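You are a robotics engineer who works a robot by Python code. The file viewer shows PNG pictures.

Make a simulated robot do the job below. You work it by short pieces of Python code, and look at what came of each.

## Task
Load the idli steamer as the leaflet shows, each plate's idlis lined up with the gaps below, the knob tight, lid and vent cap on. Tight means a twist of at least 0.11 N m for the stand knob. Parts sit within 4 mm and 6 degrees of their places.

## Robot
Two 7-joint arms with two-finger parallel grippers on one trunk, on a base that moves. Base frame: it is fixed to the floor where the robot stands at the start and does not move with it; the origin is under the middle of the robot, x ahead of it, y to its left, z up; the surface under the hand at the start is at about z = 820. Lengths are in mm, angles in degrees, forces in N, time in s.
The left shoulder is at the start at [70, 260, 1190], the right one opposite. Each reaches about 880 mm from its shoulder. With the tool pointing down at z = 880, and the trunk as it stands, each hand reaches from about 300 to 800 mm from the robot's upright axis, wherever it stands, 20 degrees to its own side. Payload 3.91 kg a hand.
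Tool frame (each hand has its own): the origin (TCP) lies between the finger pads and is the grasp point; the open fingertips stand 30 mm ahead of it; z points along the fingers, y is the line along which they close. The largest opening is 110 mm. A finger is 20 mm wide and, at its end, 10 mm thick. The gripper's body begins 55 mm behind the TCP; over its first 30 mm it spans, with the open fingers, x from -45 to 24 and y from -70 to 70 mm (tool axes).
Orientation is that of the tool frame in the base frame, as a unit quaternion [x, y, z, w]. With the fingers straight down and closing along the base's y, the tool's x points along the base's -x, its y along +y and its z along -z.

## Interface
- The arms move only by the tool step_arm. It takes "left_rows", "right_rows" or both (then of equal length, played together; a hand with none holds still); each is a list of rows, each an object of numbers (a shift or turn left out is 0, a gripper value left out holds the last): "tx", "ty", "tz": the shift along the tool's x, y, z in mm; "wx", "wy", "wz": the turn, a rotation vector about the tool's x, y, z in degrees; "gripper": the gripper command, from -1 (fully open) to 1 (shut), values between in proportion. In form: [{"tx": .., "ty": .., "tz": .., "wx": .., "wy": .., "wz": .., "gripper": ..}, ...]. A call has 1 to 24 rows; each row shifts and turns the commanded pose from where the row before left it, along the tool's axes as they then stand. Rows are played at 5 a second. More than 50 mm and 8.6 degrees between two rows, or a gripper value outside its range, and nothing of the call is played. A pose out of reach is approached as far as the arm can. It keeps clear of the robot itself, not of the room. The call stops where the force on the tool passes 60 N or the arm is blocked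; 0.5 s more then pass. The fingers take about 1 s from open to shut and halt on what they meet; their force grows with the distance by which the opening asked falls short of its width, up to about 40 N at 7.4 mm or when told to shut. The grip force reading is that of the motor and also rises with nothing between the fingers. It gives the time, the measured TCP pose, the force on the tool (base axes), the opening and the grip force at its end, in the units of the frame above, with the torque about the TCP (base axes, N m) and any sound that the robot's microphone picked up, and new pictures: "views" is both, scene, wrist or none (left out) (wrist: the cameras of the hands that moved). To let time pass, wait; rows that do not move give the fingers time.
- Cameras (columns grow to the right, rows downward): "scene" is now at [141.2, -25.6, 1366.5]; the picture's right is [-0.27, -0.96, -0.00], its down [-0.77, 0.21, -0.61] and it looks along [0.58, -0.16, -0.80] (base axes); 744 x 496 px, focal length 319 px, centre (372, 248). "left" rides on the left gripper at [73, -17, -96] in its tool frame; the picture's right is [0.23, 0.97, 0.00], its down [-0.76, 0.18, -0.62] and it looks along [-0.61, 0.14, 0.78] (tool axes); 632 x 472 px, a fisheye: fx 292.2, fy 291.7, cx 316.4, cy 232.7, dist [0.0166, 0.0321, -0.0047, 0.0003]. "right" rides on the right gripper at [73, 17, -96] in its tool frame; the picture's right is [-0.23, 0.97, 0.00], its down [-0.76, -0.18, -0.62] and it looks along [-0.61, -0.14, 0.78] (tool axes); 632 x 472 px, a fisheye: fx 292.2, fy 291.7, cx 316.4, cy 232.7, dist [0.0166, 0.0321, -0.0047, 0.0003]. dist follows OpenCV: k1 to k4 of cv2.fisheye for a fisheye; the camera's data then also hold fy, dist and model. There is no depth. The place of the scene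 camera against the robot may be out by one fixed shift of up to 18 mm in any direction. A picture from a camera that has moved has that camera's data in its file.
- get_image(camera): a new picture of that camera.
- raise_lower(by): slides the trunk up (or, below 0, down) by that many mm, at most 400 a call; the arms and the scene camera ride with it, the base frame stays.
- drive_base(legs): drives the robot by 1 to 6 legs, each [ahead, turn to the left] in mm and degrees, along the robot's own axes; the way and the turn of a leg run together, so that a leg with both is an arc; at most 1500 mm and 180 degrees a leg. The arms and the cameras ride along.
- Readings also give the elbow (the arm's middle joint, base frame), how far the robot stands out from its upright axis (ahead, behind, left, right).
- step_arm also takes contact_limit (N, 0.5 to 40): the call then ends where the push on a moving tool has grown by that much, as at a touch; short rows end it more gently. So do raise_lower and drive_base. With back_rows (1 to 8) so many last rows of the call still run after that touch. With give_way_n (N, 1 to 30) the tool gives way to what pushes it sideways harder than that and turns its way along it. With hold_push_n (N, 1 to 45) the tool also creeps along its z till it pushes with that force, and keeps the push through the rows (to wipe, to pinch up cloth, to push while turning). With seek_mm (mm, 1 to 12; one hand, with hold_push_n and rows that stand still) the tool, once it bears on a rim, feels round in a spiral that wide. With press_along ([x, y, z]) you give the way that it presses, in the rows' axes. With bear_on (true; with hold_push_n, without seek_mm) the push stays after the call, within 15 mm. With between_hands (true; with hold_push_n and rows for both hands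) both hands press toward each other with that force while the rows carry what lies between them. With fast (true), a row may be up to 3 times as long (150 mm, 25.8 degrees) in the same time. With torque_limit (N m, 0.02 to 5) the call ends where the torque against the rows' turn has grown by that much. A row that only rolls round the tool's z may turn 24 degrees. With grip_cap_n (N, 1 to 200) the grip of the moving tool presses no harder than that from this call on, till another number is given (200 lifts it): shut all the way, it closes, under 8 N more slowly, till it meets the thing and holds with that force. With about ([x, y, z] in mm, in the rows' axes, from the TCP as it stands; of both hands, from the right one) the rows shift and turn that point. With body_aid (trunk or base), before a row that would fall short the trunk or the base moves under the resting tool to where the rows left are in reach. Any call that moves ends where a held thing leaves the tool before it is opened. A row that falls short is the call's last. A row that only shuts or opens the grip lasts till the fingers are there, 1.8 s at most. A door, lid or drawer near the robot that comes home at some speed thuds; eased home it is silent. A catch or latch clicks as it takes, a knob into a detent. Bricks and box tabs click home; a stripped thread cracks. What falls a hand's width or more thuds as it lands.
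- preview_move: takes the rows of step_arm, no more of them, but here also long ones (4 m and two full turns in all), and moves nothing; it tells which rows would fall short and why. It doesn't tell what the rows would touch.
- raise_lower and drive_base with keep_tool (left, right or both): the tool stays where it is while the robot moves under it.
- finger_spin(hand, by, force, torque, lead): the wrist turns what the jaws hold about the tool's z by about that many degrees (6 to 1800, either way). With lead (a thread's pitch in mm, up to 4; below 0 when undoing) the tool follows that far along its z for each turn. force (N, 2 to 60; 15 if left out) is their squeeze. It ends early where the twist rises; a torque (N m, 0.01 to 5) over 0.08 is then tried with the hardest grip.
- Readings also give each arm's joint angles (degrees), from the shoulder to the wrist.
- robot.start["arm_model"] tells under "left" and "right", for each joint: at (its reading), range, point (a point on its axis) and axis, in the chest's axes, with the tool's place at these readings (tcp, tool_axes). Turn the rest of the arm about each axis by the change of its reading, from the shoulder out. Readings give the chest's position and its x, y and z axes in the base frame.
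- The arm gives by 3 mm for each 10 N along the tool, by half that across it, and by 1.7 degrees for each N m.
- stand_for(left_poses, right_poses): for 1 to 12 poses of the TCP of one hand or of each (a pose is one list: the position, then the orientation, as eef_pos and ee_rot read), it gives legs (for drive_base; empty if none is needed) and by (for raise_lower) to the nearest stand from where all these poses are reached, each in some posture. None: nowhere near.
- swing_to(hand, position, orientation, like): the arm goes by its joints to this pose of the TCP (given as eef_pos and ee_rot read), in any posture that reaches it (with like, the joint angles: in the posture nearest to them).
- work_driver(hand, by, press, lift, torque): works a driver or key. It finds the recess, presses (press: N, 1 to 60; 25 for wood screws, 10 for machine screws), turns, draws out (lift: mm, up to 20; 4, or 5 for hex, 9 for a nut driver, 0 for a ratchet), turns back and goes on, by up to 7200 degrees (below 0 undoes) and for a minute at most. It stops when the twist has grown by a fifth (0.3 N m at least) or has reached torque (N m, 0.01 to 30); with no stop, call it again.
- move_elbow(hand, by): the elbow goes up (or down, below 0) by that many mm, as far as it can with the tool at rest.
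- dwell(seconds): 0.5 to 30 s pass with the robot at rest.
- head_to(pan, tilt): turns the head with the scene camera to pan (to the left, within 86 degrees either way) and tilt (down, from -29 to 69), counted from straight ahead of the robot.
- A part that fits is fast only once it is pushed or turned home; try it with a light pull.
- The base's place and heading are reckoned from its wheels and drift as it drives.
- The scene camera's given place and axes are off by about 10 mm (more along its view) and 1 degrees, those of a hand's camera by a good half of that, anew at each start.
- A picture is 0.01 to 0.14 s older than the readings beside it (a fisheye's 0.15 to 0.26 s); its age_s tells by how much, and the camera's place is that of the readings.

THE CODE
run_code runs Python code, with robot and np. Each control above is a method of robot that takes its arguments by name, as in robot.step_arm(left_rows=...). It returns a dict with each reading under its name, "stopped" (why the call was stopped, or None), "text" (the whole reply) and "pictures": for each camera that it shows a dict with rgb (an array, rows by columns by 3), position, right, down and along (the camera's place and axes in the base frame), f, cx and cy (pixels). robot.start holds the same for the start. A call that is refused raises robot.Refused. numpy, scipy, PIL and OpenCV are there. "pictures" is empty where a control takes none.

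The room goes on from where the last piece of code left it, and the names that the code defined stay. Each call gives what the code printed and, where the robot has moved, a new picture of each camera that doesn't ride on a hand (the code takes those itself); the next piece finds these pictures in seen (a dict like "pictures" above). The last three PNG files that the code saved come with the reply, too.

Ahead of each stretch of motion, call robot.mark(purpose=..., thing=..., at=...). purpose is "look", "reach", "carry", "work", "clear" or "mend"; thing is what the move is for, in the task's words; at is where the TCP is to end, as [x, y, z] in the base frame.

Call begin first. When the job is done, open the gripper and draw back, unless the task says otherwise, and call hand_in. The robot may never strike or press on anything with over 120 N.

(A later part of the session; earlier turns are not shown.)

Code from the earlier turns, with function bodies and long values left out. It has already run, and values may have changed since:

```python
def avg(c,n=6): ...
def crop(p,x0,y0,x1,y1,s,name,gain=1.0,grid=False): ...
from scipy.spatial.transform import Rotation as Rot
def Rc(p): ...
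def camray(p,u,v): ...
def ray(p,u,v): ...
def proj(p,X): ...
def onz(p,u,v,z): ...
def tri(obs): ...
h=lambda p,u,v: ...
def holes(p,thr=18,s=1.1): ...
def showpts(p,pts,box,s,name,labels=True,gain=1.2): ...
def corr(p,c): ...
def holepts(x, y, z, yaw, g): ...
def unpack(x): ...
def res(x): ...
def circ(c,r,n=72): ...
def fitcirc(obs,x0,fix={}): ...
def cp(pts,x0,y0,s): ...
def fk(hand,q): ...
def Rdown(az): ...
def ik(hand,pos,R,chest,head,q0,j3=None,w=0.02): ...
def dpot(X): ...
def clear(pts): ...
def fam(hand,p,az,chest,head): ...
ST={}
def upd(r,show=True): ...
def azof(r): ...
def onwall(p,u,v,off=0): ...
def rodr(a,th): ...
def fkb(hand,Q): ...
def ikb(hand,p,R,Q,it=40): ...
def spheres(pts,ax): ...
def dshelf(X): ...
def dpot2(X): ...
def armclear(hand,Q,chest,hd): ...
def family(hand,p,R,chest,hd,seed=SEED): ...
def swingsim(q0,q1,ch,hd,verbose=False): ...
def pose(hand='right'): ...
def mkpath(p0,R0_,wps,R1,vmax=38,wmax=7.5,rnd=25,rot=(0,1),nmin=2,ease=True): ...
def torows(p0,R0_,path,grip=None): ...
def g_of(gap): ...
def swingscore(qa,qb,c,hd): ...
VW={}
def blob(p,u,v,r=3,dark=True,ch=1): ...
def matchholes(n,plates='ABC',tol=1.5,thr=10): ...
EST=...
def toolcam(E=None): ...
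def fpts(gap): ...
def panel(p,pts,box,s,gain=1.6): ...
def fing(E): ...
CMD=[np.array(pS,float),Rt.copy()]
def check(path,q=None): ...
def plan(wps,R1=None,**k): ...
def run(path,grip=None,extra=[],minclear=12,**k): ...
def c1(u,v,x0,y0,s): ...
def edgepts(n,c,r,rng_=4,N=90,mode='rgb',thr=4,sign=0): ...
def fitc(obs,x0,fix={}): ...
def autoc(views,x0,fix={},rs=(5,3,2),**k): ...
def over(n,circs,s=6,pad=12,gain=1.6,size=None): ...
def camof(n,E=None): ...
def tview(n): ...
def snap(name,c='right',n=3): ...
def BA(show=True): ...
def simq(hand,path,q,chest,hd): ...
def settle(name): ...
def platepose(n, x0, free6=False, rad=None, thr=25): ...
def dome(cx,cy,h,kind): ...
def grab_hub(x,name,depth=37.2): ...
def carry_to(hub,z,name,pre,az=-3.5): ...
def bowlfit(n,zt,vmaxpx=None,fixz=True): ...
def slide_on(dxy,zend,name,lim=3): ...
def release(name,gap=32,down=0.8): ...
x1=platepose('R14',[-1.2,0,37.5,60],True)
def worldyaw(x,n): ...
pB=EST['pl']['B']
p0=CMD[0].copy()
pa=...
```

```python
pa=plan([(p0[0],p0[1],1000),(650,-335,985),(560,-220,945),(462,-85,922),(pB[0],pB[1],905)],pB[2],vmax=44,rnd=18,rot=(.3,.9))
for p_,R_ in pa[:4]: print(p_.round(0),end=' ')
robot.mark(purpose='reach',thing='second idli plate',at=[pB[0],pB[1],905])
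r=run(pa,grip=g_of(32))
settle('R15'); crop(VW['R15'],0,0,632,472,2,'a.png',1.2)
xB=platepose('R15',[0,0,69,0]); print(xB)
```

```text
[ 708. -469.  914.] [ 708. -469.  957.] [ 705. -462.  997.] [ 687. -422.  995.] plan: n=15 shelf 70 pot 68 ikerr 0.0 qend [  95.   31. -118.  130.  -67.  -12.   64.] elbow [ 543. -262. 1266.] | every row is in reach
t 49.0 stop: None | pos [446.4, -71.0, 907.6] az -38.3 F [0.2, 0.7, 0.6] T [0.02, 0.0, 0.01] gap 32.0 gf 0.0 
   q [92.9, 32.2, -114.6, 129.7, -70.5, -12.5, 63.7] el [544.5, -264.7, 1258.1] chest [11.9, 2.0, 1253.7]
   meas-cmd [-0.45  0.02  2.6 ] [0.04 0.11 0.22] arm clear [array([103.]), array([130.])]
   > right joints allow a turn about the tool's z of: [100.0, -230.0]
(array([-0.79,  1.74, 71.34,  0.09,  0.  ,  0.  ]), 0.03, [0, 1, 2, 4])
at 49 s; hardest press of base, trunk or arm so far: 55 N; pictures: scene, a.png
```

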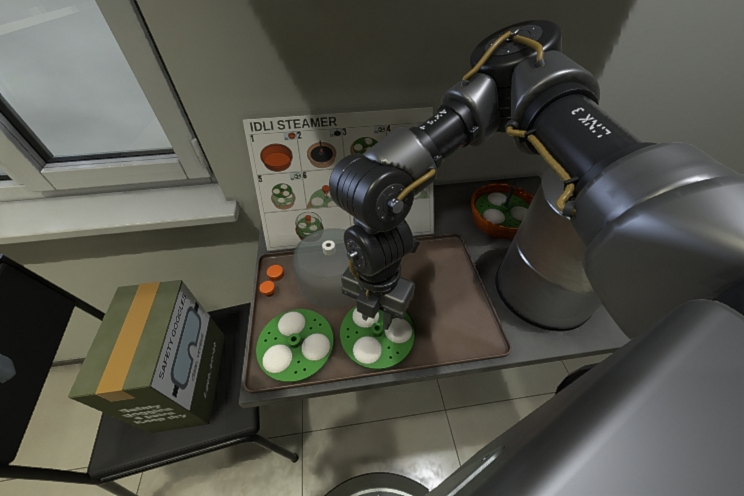

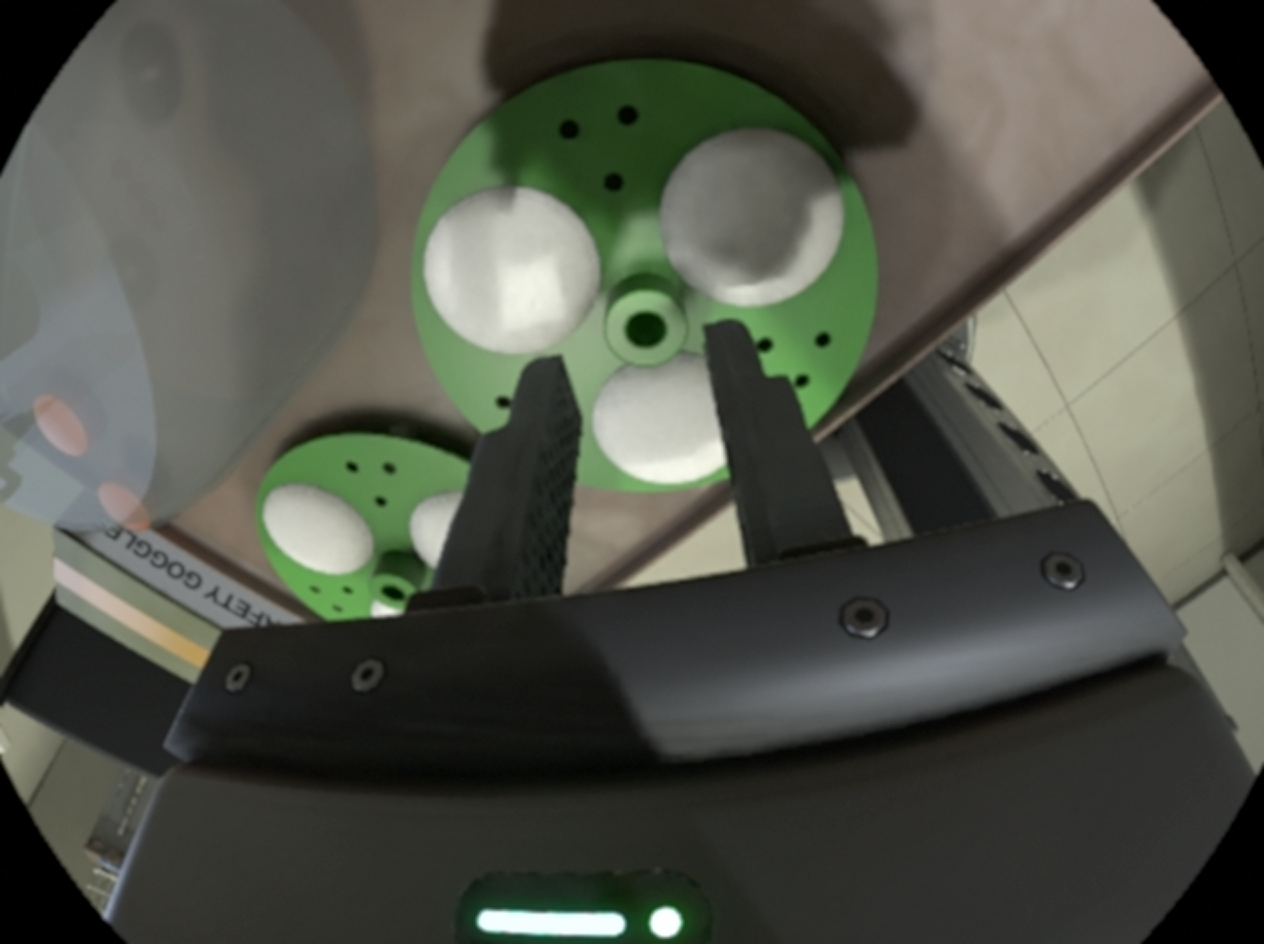

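```python
r=grab_hub([-0.9,1.7,70.3],'second idli plate')
snap('R16'); crop(VW['R16'],130,0,510,330,3,'a.png',1.3)
hB=platepose('R16',[0,0,37.5,0],True); print(hB)
```

```text
plan: n=5 shelf 108 pot 111 ikerr 0.0 qend [  88.   32. -116.  127.  -69.  -17.   61.] elbow [ 542. -266. 1226.] | every row is in reach
t 51.2 stop: None | pos [445.4, -71.1, 873.9] az -38.2 F [-0.7, -0.1, -0.7] T [0.02, 0.0, 0.01] gap 32.0 gf 0.0 
   q [89.1, 31.7, -116.4, 126.8, -68.4, -16.3, 61.0] el [543.1, -261.8, 1232.9] chest [10.4, 2.4, 1249.7]
   meas-cmd [0.31 0.69 2.  ] [0.04 0.11 0.33] arm clear [array([126.]), array([115.])]
   > right joints allow a turn about the tool's z of: [110.0, -230.0]
t 52.0 stop: None | pos [444.9, -70.7, 874.8] az -38.2 F [0.4, 0.5, 0.1] T [0.03, 0.01, -0.03] gap 22.6 gf 40.8 
   q [89.0, 31.6, -116.4, 126.9, -68.4, -16.4, 61.1] el [544.8, -267.5, 1228.1] chest [10.2, 2.4, 1249.7]
(array([ 1.07, -0.02, 37.62,  0.16,  0.28, -0.18]), 0.08, [0, 1, 2, 4, 5, 8])
at 52 s; hardest press of base, trunk or arm so far: 55 N; pictures: scene, a.png
```

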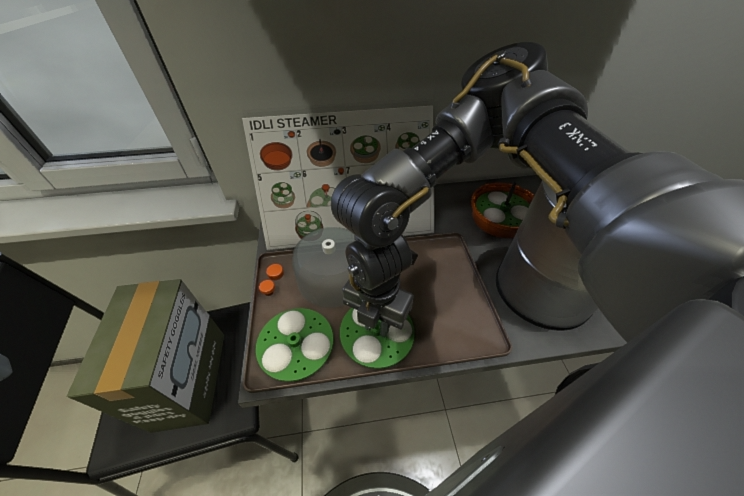

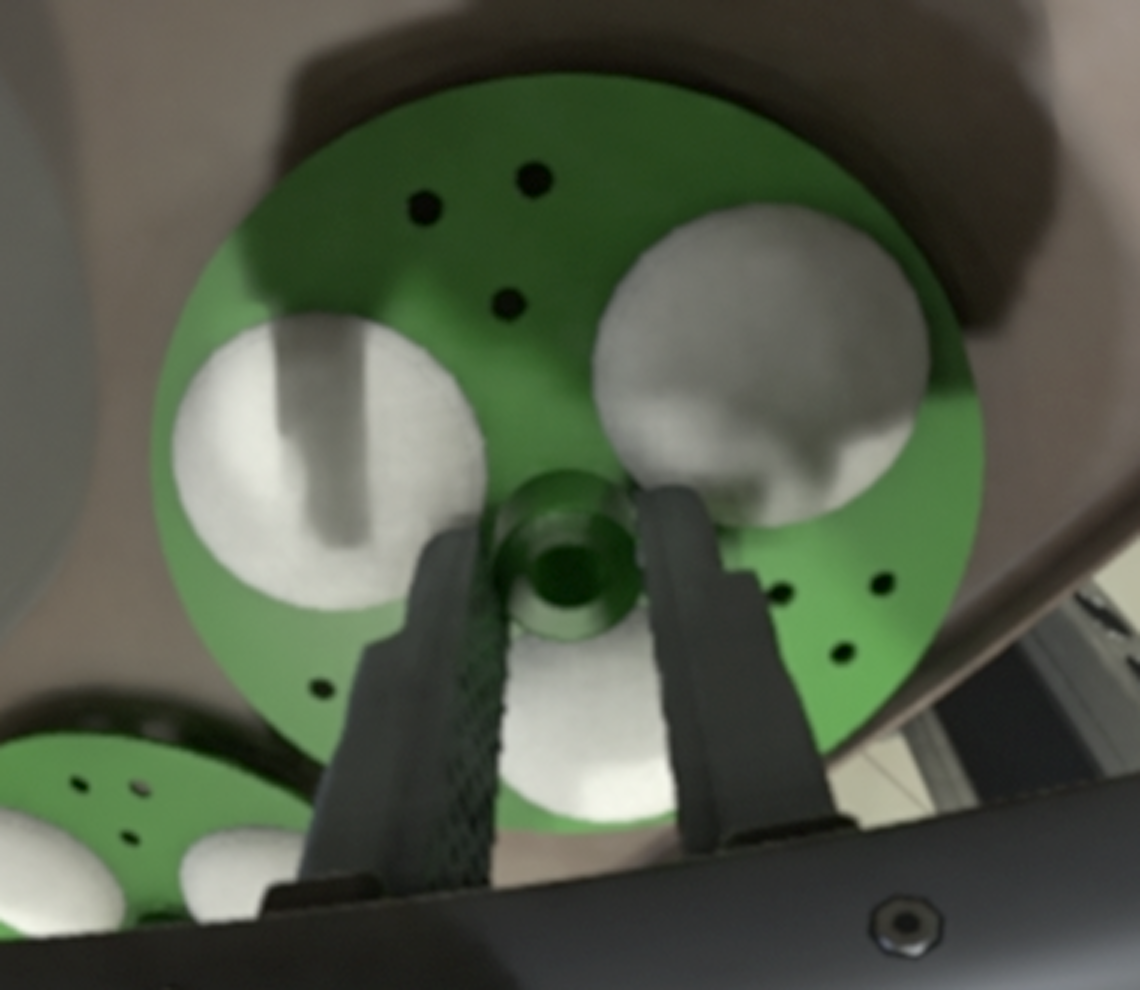

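```python
ROD=np.array([706.6,-469.0]); p0=CMD[0].copy()
r=carry_to(hB[0][:2],995,'second idli plate',[(p0[0],p0[1]-2,902),(478,-140,930),(570,-238,968)])
settle('R17'); crop(VW['R17'],0,0,632,472,2,'a.png',1.4)
zt=pose()[0][2]-872.3
print(bowlfit('R17',zt,55),bowlfit('R17',zt,55,False))
def rimfit(n,x0): return autoc([n+'@t'],[x0[0],x0[1],x0[2],73.2],{3:73.2},rs=(3,2))[:3]
print(rimfit('R16',hB[0]),rimfit('R17',hB[0]))
```

```text
plan: n=16 shelf 65 pot 77 ikerr 0.1 qend [ 110.   60. -134.   54.  -74.   24.  -72.] elbow [ 468. -442. 1302.] | every row is in reach
t 55.8 stop: None | pos [704.0, -469.0, 996.4] az -3.6 F [-0.3, -0.7, -0.8] T [-0.02, 0.01, 0.04] gap 22.5 gf 40.2 
   q [107.7, 60.7, -127.1, 52.9, -77.8, 19.8, -74.5] el [469.9, -444.1, 1292.8] chest [10.0, 2.1, 1250.5]
   meas-cmd [-1.53 -0.04  1.4 ] [-0.   -0.   -0.05] arm clear [array([79.]), array([90.])]
   > right joints allow a turn about the tool's z of: [250.0, -100.0]
Traceback (most recent call last):
  File "code51", line 5, in <module>
    print(bowlfit('R17',zt,55),bowlfit('R17',zt,55,False))
                               ~~~~~~~^^^^^^^^^^^^^^^^^^^
  File "code46", line 5, in bowlfit
    x,m,nn=fitc([(n+'@t',pts)],x,{3:87.5,2:zt} if fixz else {3:87.5})
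           ~~~~^^^^^^^^^^^^^^^^^^^^^^^^^^^^^^^^^^^^^^^^^^^^^^^^^^^^^^
  File "code31", line 31, in fitc
    s=least_squares(f,x0[free],loss='cauchy',f_scale=.6); return full(s.x),round(float(np.median(abs(s.fun))),2),len(s.fun)
  File "code31", line 30, in f
    x=full(y); return np.concatenate([np.linalg.norm((o+D*((x[2]-o[2])/D[:,2])[:,None])[:,:2]-x[:2],axis=1)-x[3] for o,D in pre])
                      ~~~~~~~~~~~~~~^^^^^^^^^^^^^^^^^^^^^^^^^^^^^^^^^^^^^^^^^^^^^^^^^^^^^^^^^^^^^^^^^^^^^^^^^^^^^^^^^^^^^^^^^^^^^
ValueError: need at least one array to concatenate
at 56 s; hardest press of base, trunk or arm so far: 55 N; pictures: scene, a.png
```

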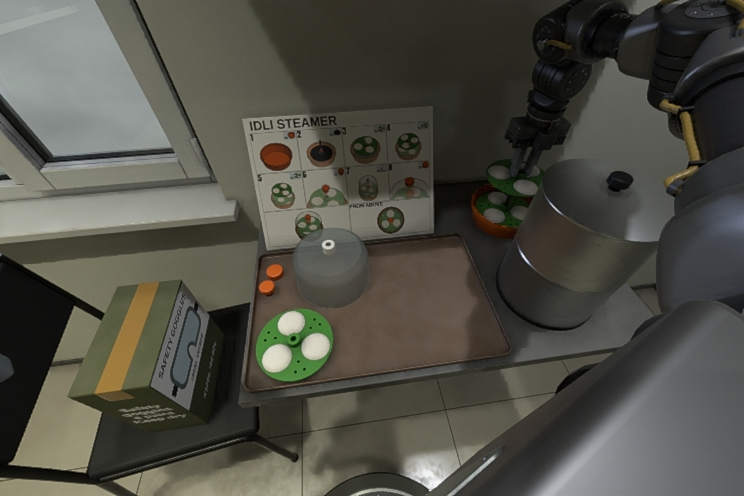

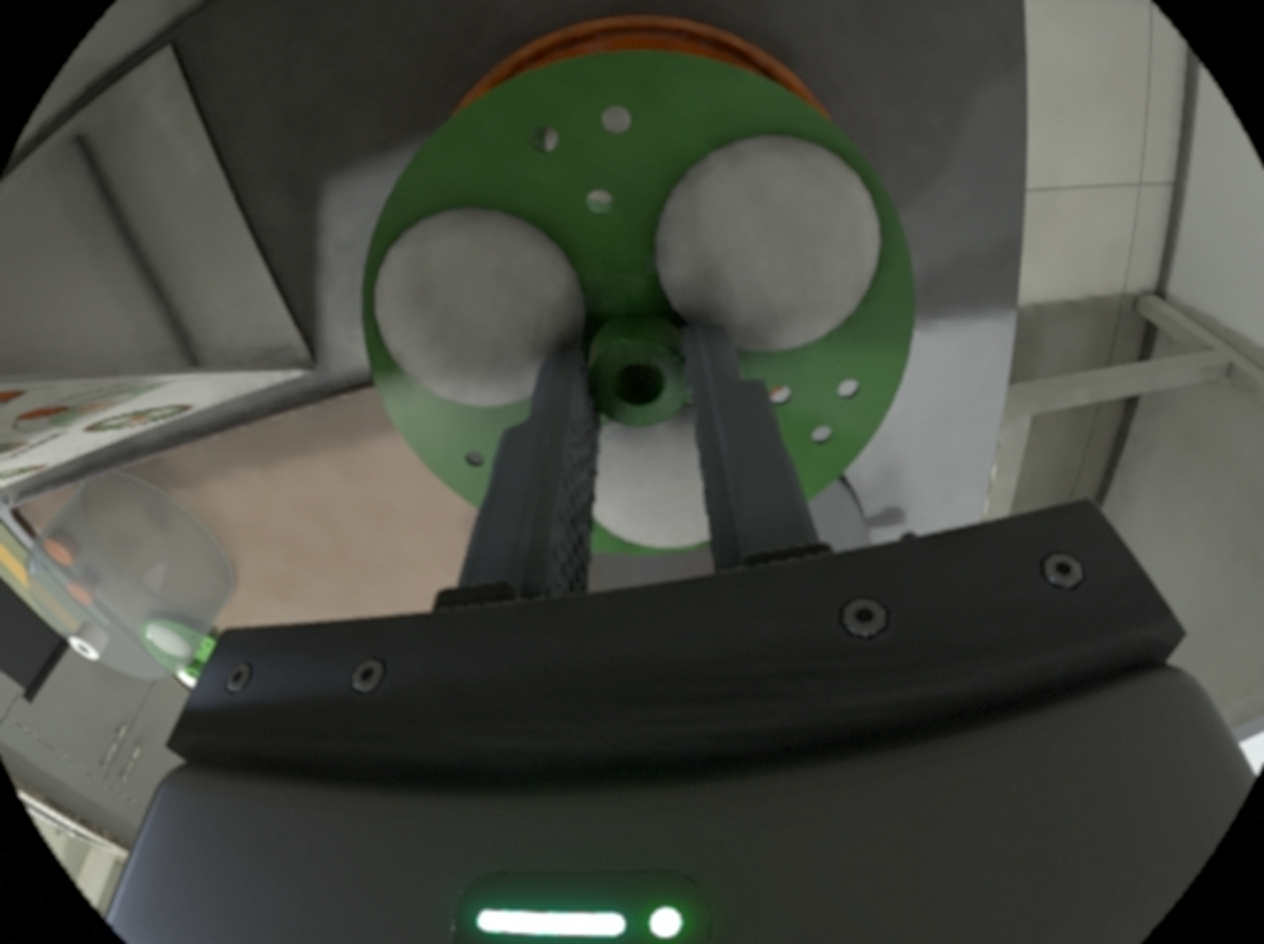

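```python
def bowlfit(n,zt,vmaxpx=None,fixz=True,x0=(0,0)):
    x=np.array([x0[0],x0[1],zt,87.5])
    for it,rg in enumerate((7,3,2)):
        pts=[q for q in edgepts(n+'@t',x[:3],x[3],rg,N=180,mode='orange') if vmaxpx is None or q[1]<vmaxpx]
        x,m,nn=fitc([(n+'@t',pts)],x,{3:87.5,2:zt} if (fixz or it==0) else {3:87.5})
    return x,m,nn
def rimfit(n,x0): return autoc([n+'@t'],[x0[0],x0[1],x0[2],73.2],{3:73.2},rs=(3,2))[:3]
print(zt,bowlfit('R17',zt,52),bowlfit('R17',zt,52,False))
print(rimfit('R16',hB[0]),rimfit('R17',hB[0]))
```

```text
124.20000000000005 (array([  1.54,   1.16, 124.2 ,  87.5 ]), 0.04, 48) (array([  1.42,   1.1 , 123.2 ,  87.5 ]), 0.05, 48)
(array([ 0.87, -0.13, 37.67, 73.2 ]), 0.06, 72) (array([ 0.83, -0.15, 38.15, 73.2 ]), 0.11, 71)
at 56 s; hardest press of base, trunk or arm so far: 55 N; pictures: none, as the robot has not moved
```

```python
r=slide_on([0.9,1.1],917,'second idli plate')
settle('R18'); crop(VW['R18'],130,0,510,330,3,'a.png',1.6)
print(rimfit('R18',hB[0]),bowlfit('R18',46,fixz=False),ST['right_wrist_force'])
```

```text
plan: n=16 shelf 80 pot 64 ikerr 0.0 qend [  95.   59. -126.   50.  -66.   22.  -72.] elbow [ 478. -435. 1248.] | every row is in reach
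t 60.5 stop: stopped in row 15 (right hand): the force on the tool changed by as much as was asked; the commanded pose now lies on the row's line, as far along as the tool got | pos [707.9, -469.8, 920.4] az -3.6 F [0.7, 0.3, -1.3] T [-0.01, 0.0, 0.0] gap 22.5 gf 40.0 
   q [95.5, 59.6, -124.9, 49.8, -67.9, 21.2, -72.5] el [477.3, -435.8, 1256.6] chest [10.3, 2.1, 1250.4]
   meas-cmd [0. 0. 0.] [0. 0. 0.] arm clear [array([118.]), array([68.])]
   > right joints allow a turn about the tool's z of: [260.0, -110.0]
   > stopped in row 15 (right hand): the force on the tool changed by as much as was asked; the commanded pose now lies on the row's line, as far along as the tool got
(array([ 0.99, -0.09, 37.5 , 73.2 ]), 0.07, 73) (array([-1.36, -0.94, 47.58, 87.5 ]), 0.11, 142) [0.3, 0.2, -1.5]
at 61 s; hardest press of base, trunk or arm so far: 55 N; pictures: scene, a.png
```

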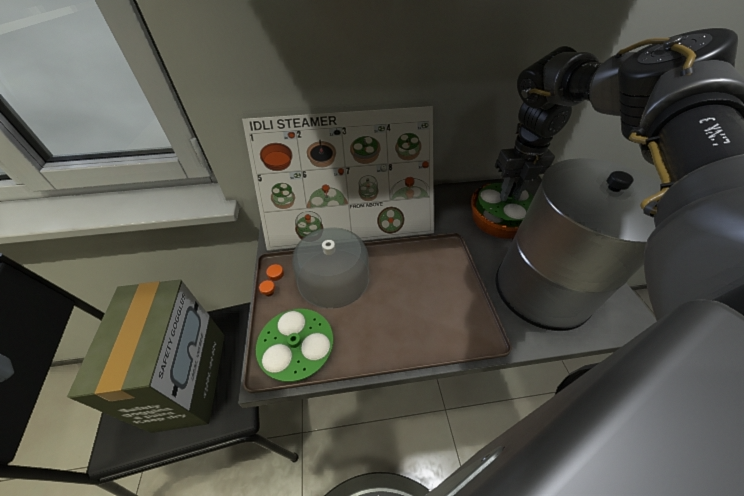

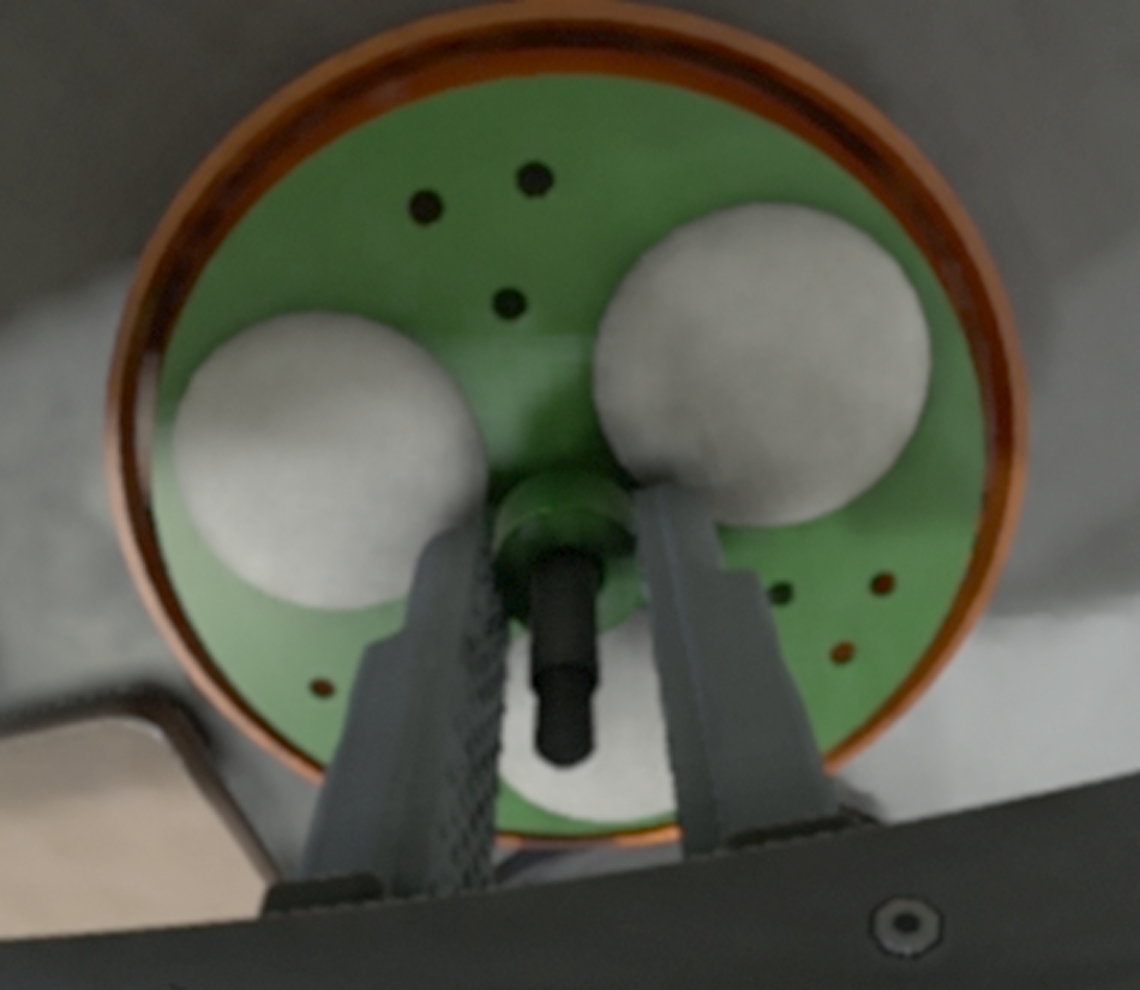

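```python
t=CMD[0]+CMD[1]@np.array([-2.2,-0.8,0.8])
robot.mark(purpose='carry',thing='second idli plate',at=list(t))
r=run([(t,CMD[1])],extra=[{},{'gripper':g_of(32)},{}])
snap('R19'); crop(VW['R19'],130,0,510,330,3,'a.png',1.6)
x2=platepose('R19',[1,0,37.5,0],True); b=bowlfit('R19',46,fixz=False); print(x2,b)
print('gap dir',worldyaw(x2[0],'R19'),'centre',pose()[0]+pose()[1]@x2[0][:3],'bowl',pose()[0]+pose()[1]@b[0][:3])
```

```text
plan: n=1 shelf 117 pot 68 ikerr 0.0 qend [  96.   60. -125.   50.  -68.   21.  -72.] elbow [ 476. -437. 1253.] | every row is in reach
t 62.0 stop: None | pos [704.8, -468.0, 919.1] az -3.6 F [0.1, -0.1, -0.4] T [-0.01, 0.0, 0.01] gap 31.3 gf 0.0 
   q [95.7, 60.3, -124.4, 51.4, -67.8, 20.2, -71.7] el [474.6, -440.0, 1253.6] chest [10.0, 2.2, 1250.5]
   meas-cmd [-0.95  0.87 -0.5 ] [-0.   -0.11 -0.  ] arm clear [array([118.]), array([67.])]
   > right joints allow a turn about the tool's z of: [260.0, -110.0]
(array([ 1.77, -0.06, 37.56,  0.39,  0.49, -0.82]), 0.22, [0, 1, 2, 4, 5]) (array([ 1.5 ,  0.85, 47.06, 87.5 ]), 0.11, 136)
gap dir -3.93714209244174 centre [ 706.64 -468.05  881.55] bowl [ 706.34 -468.94  872.05]
at 62 s; hardest press of base, trunk or arm so far: 55 N; pictures: scene, a.png
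```

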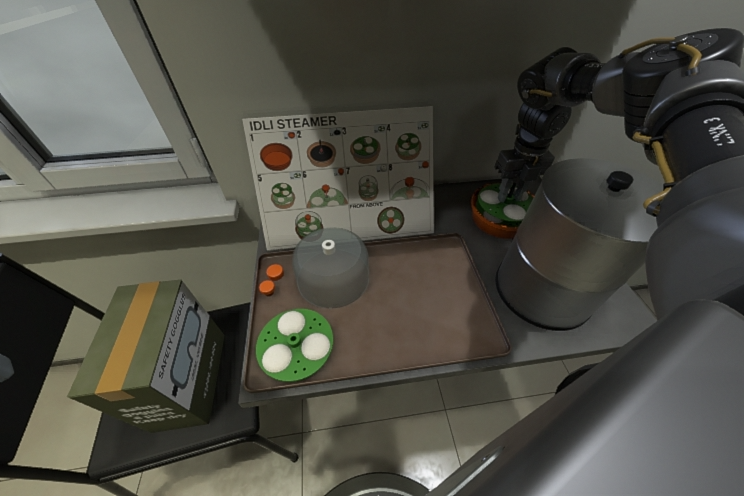

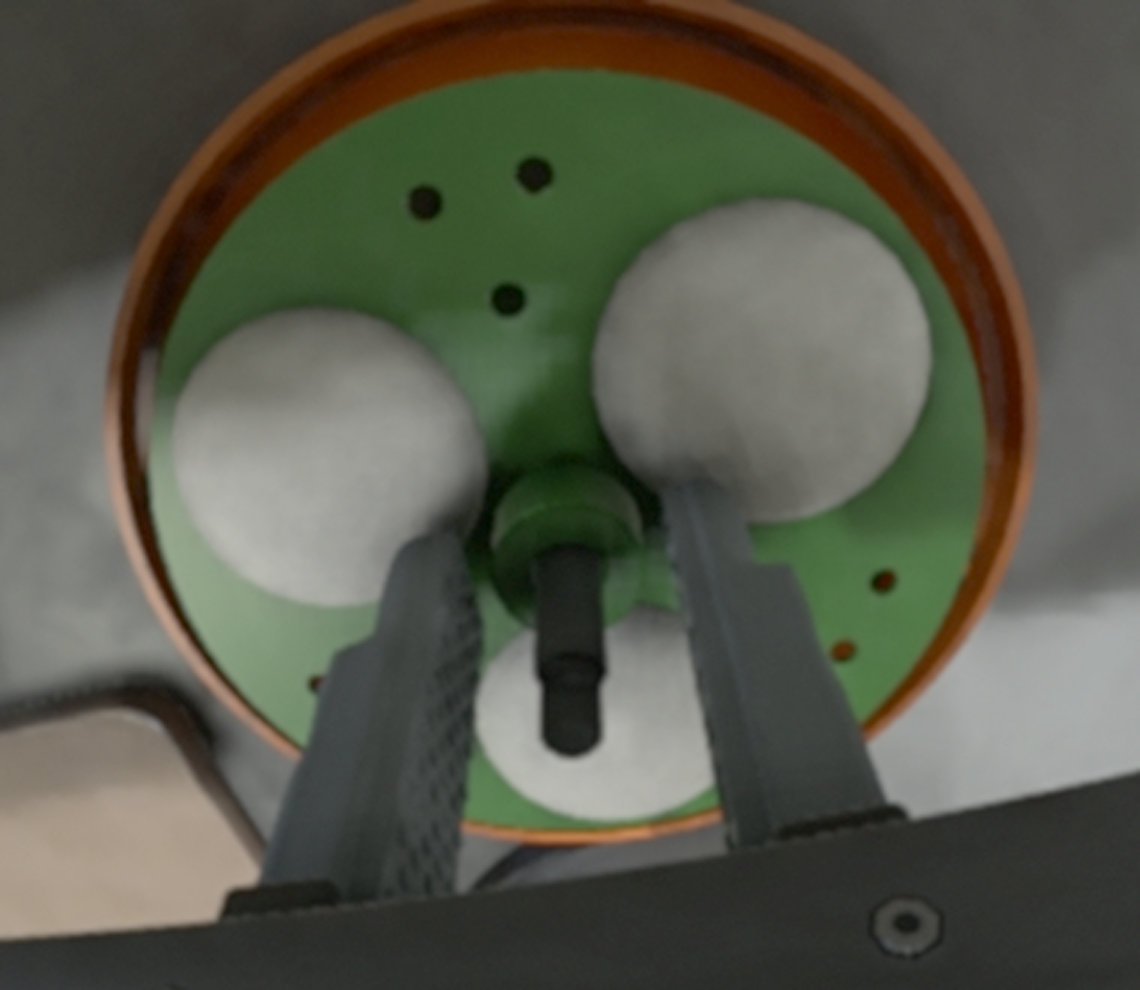

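```python
pA=EST['pl']['A']; p0=CMD[0].copy()
pa=plan([(p0[0],p0[1],1000),(650,-335,985),(545,-190,950),(470,0,930),(458,75,920),(pA[0],pA[1],905)],pA[2]+60,vmax=46,rnd=18,rot=(.3,.9))
robot.mark(purpose='reach',thing='third idli plate',at=[pA[0],pA[1],905])
r=run(pa,grip=g_of(32))
settle('R20'); crop(VW['R20'],0,0,632,472,2,'a.png',1.2)
xA=platepose('R20',[0,0,69,60]); print(xA)
```

```text
plan: n=17 shelf 54 pot 70 ikerr 0.3 qend [  95.    8. -115.  107.  -65.   -2.   21.] elbow [ 530. -110. 1272.] | every row is in reach
t 65.9 stop: None | pos [453.1, 89.6, 906.5] az 6.9 F [-0.6, -0.1, 0.2] T [-0.02, 0.01, 0.0] gap 31.3 gf 0.1 
   q [92.6, 9.0, -111.1, 106.8, -69.3, -3.3, 20.5] el [534.0, -111.9, 1259.0] chest [10.6, 2.4, 1251.8]
   meas-cmd [-3.55  0.76  1.5 ] [0.   0.   0.42] arm clear [array([104.]), array([210.])]
   > right joints allow a turn about the tool's z of: [150.0, -200.0]
(array([ 2.18,  2.02, 69.78, 60.1 ,  0.  ,  0.  ]), 0.05, [0, 1, 2, 3, 4, 5, 6, 7, 8])
at 66 s; hardest press of base, trunk or arm so far: 55 N; pictures: scene, a.png
```

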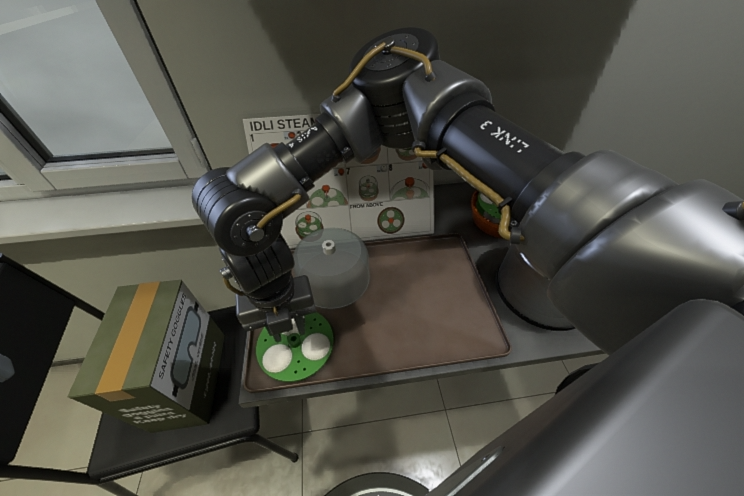

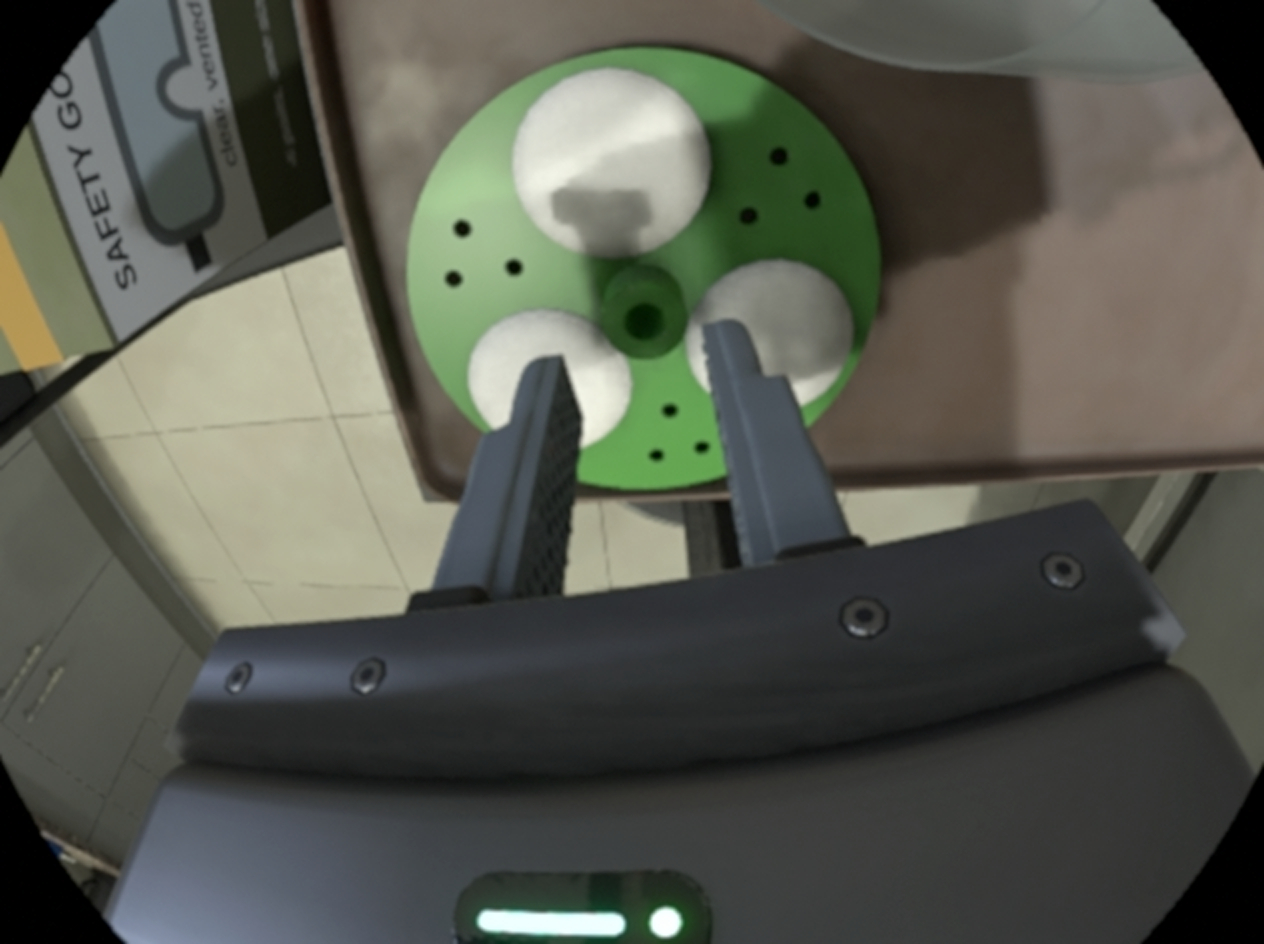

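```python
def sync(w=.6):
    p,R=pose(); CMD[0]=CMD[0]+w*(p-CMD[0]); dz=Rot.from_matrix(R@CMD[1].T).as_rotvec()[2]; CMD[1]=Rot.from_rotvec([0,0,w*dz]).as_matrix()@CMD[1]
sync(.7)
r=grab_hub([2.0,1.8,69.7],'third idli plate')
snap('R21'); crop(VW['R21'],130,0,510,330,3,'a.png',1.3)
hA=platepose('R21',[0,0,37.5,60],True); print(hA)
```

```text
plan: n=5 shelf 108 pot 202 ikerr 0.0 qend [  89.    9. -113.  103.  -67.   -6.   17.] elbow [ 531. -113. 1232.] | every row is in reach
t 68.1 stop: None | pos [455.1, 88.7, 874.6] az 6.9 F [-0.9, 0.1, -0.3] T [0.01, -0.02, 0.01] gap 31.3 gf 0.0 
   q [89.0, 8.8, -113.0, 103.5, -67.5, -6.2, 17.4] el [532.6, -114.5, 1235.7] chest [10.8, 2.7, 1251.8]
   meas-cmd [-1.19  0.74  1.19] [0.11 0.12 0.13] arm clear [array([129.]), array([201.])]
   > right joints allow a turn about the tool's z of: [150.0, -200.0]
t 68.9 stop: None | pos [455.3, 89.0, 875.6] az 6.9 F [0.1, 0.0, 0.1] T [-0.04, -0.02, 0.0] gap 23.3 gf 39.9 
   q [89.0, 8.9, -113.1, 103.6, -67.5, -6.3, 17.4] el [530.1, -113.3, 1237.5] chest [10.6, 2.7, 1251.8]
(array([-0.81,  0.03, 37.54, 60.25,  0.65, -0.01]), 0.06, [0, 1, 2, 3, 5, 6, 7, 8])
at 69 s; hardest press of base, trunk or arm so far: 55 N; pictures: scene, a.png
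```

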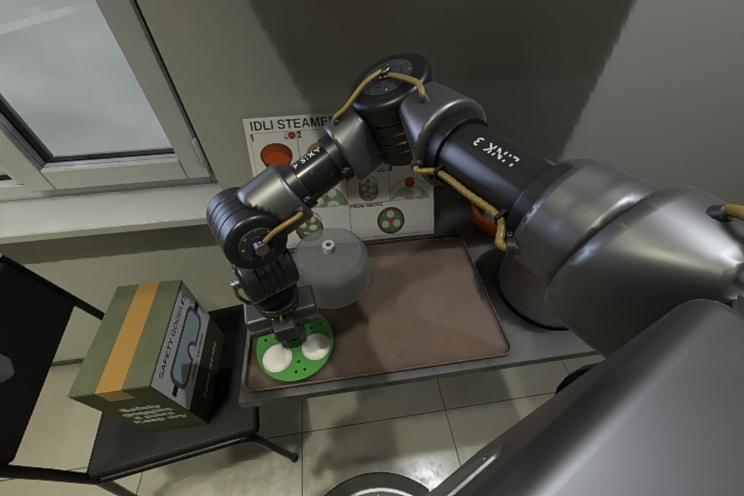

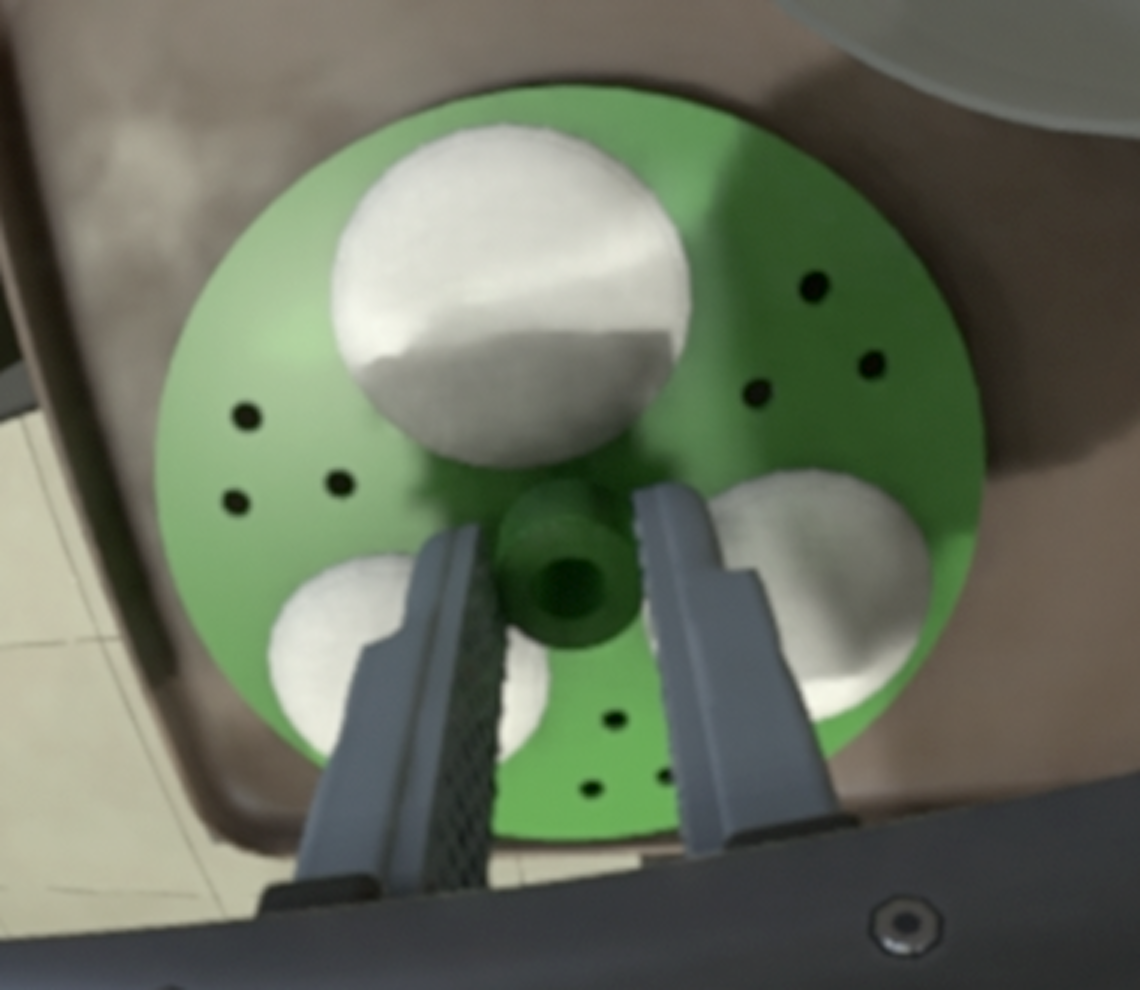

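```python
sync(.5); ROD=np.array([706.4,-468.9]); p0=CMD[0].copy()
r=carry_to(hA[0][:2],995,'third idli plate',[(p0[0]-1,p0[1],902),(424,10,915),(436,-85,925),(490,-165,942),(573,-241,968)])
settle('R22'); crop(VW['R22'],0,0,632,472,2,'a.png',1.4)
zt=pose()[0][2]-872.3
print(zt,bowlfit('R22',zt,55),bowlfit('R22',zt,55,False),rimfit('R22',hA[0]))
```

```text
plan: n=20 shelf 65 pot 78 ikerr 0.2 qend [ 110.   59. -134.   54.  -74.   24.  -72.] elbow [ 470. -440. 1302.] | every row is in reach
t 73.6 stop: None | pos [707.4, -471.0, 991.5] az -3.8 F [-0.1, 0.2, -0.6] T [-0.04, 0.01, -0.01] gap 23.3 gf 40.5 
   q [107.1, 59.9, -129.0, 51.1, -76.4, 21.8, -74.8] el [472.7, -439.8, 1292.4] chest [10.3, 1.2, 1251.0]
   meas-cmd [ 0.19 -2.08 -3.5 ] [ 0.12  0.23 -0.28] arm clear [array([81.]), array([92.])]
   > right joints allow a turn about the tool's z of: [250.0, -100.0]
119.20000000000005 (array([ -0.46,  -2.46, 119.2 ,  87.5 ]), 0.06, 47) (array([ -0.56,  -2.48, 118.31,  87.5 ]), 0.05, 46) (array([-1.06, -0.05, 37.92, 73.2 ]), 0.1, 73)
at 74 s; hardest press of base, trunk or arm so far: 55 N; pictures: scene, a.png
```

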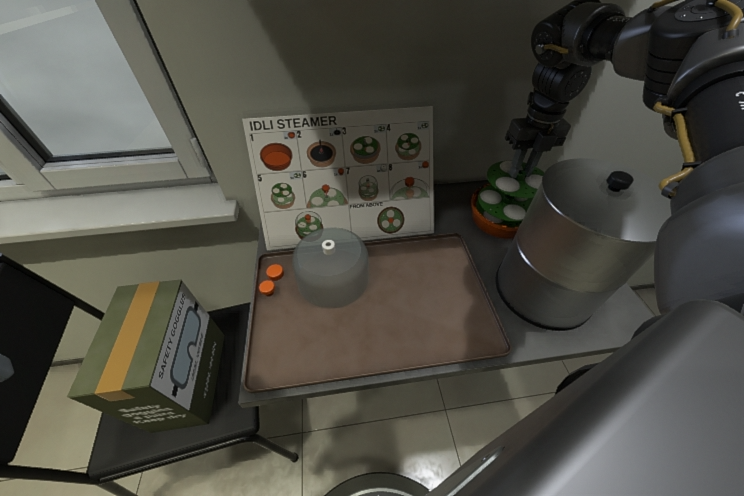

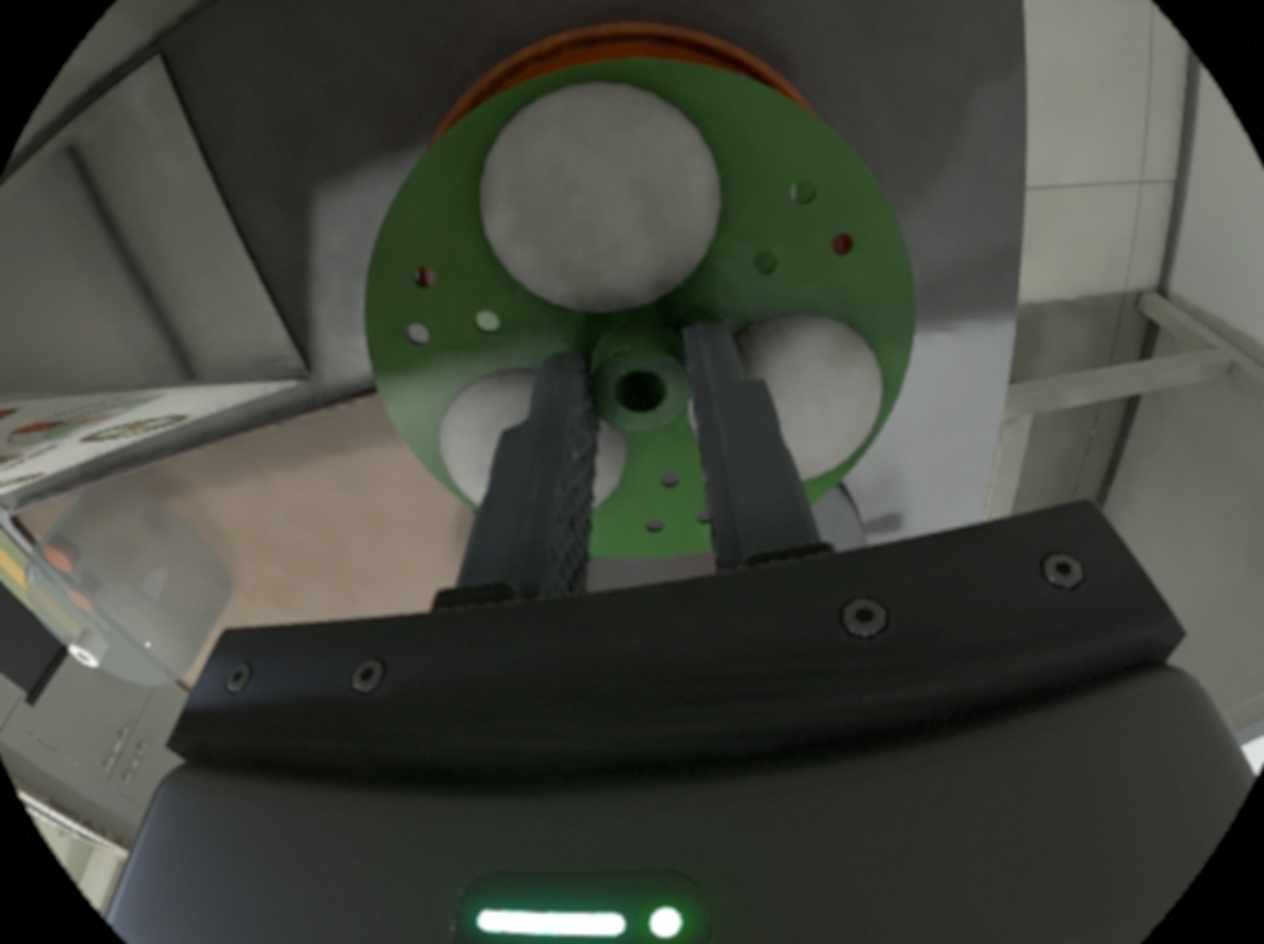

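```python
sync(.8)
t=CMD[0]+CMD[1]@np.array([-0.2,-2.5,0]); z0=CMD[0][2]
robot.mark(purpose='carry',thing='third idli plate',at=[t[0],t[1],947])
zs=[z0-.3,z0-2,z0-6,z0-11,z0-17,z0-23,z0-29,z0-35,z0-39,z0-42,z0-45,z0-48,z0-51]
r=run([(np.array([t[0],t[1],z_]),CMD[1]) for z_ in zs],contact_limit=3)
settle('R23'); crop(VW['R23'],130,0,510,330,3,'a.png',1.6)
print(rimfit('R23',hA[0]),bowlfit('R23',75,70),bowlfit('R23',75,70,fixz=False),ST['right_wrist_force'])
```

```text
plan: n=13 shelf 80 pot 83 ikerr 0.0 qend [ 100.   60. -127.   51.  -70.   22.  -72.] elbow [ 475. -438. 1267.] | every row is in reach
t 77.3 stop: stopped in row 13 (right hand): the force on the tool changed by as much as was asked; the commanded pose now lies on the row's line, as far along as the tool got | pos [706.4, -468.5, 949.0] az -3.8 F [0.1, 0.2, -1.2] T [0.01, 0.01, -0.01] gap 23.3 gf 40.5 
   q [100.6, 60.1, -127.0, 51.6, -71.0, 21.3, -72.4] el [475.0, -440.9, 1268.4] chest [10.6, 0.9, 1250.9]
   meas-cmd [0. 0. 0.] [0. 0. 0.] arm clear [array([103.]), array([85.])]
   > right joints allow a turn about the tool's z of: [250.0, -110.0]
   > stopped in row 13 (right hand): the force on the tool changed by as much as was asked; the commanded pose now lies on the row's line, as far along as the tool got
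(array([-0.95, -0.12, 37.74, 73.2 ]), 0.12, 73) (array([ 0.16,  0.13, 75.  , 87.5 ]), 0.04, 44) (array([ 0.21,  0.15, 75.26, 87.5 ]), 0.05, 44) [0.4, 0.4, -1.0]
at 78 s; hardest press of base, trunk or arm so far: 55 N; pictures: scene, a.png
```

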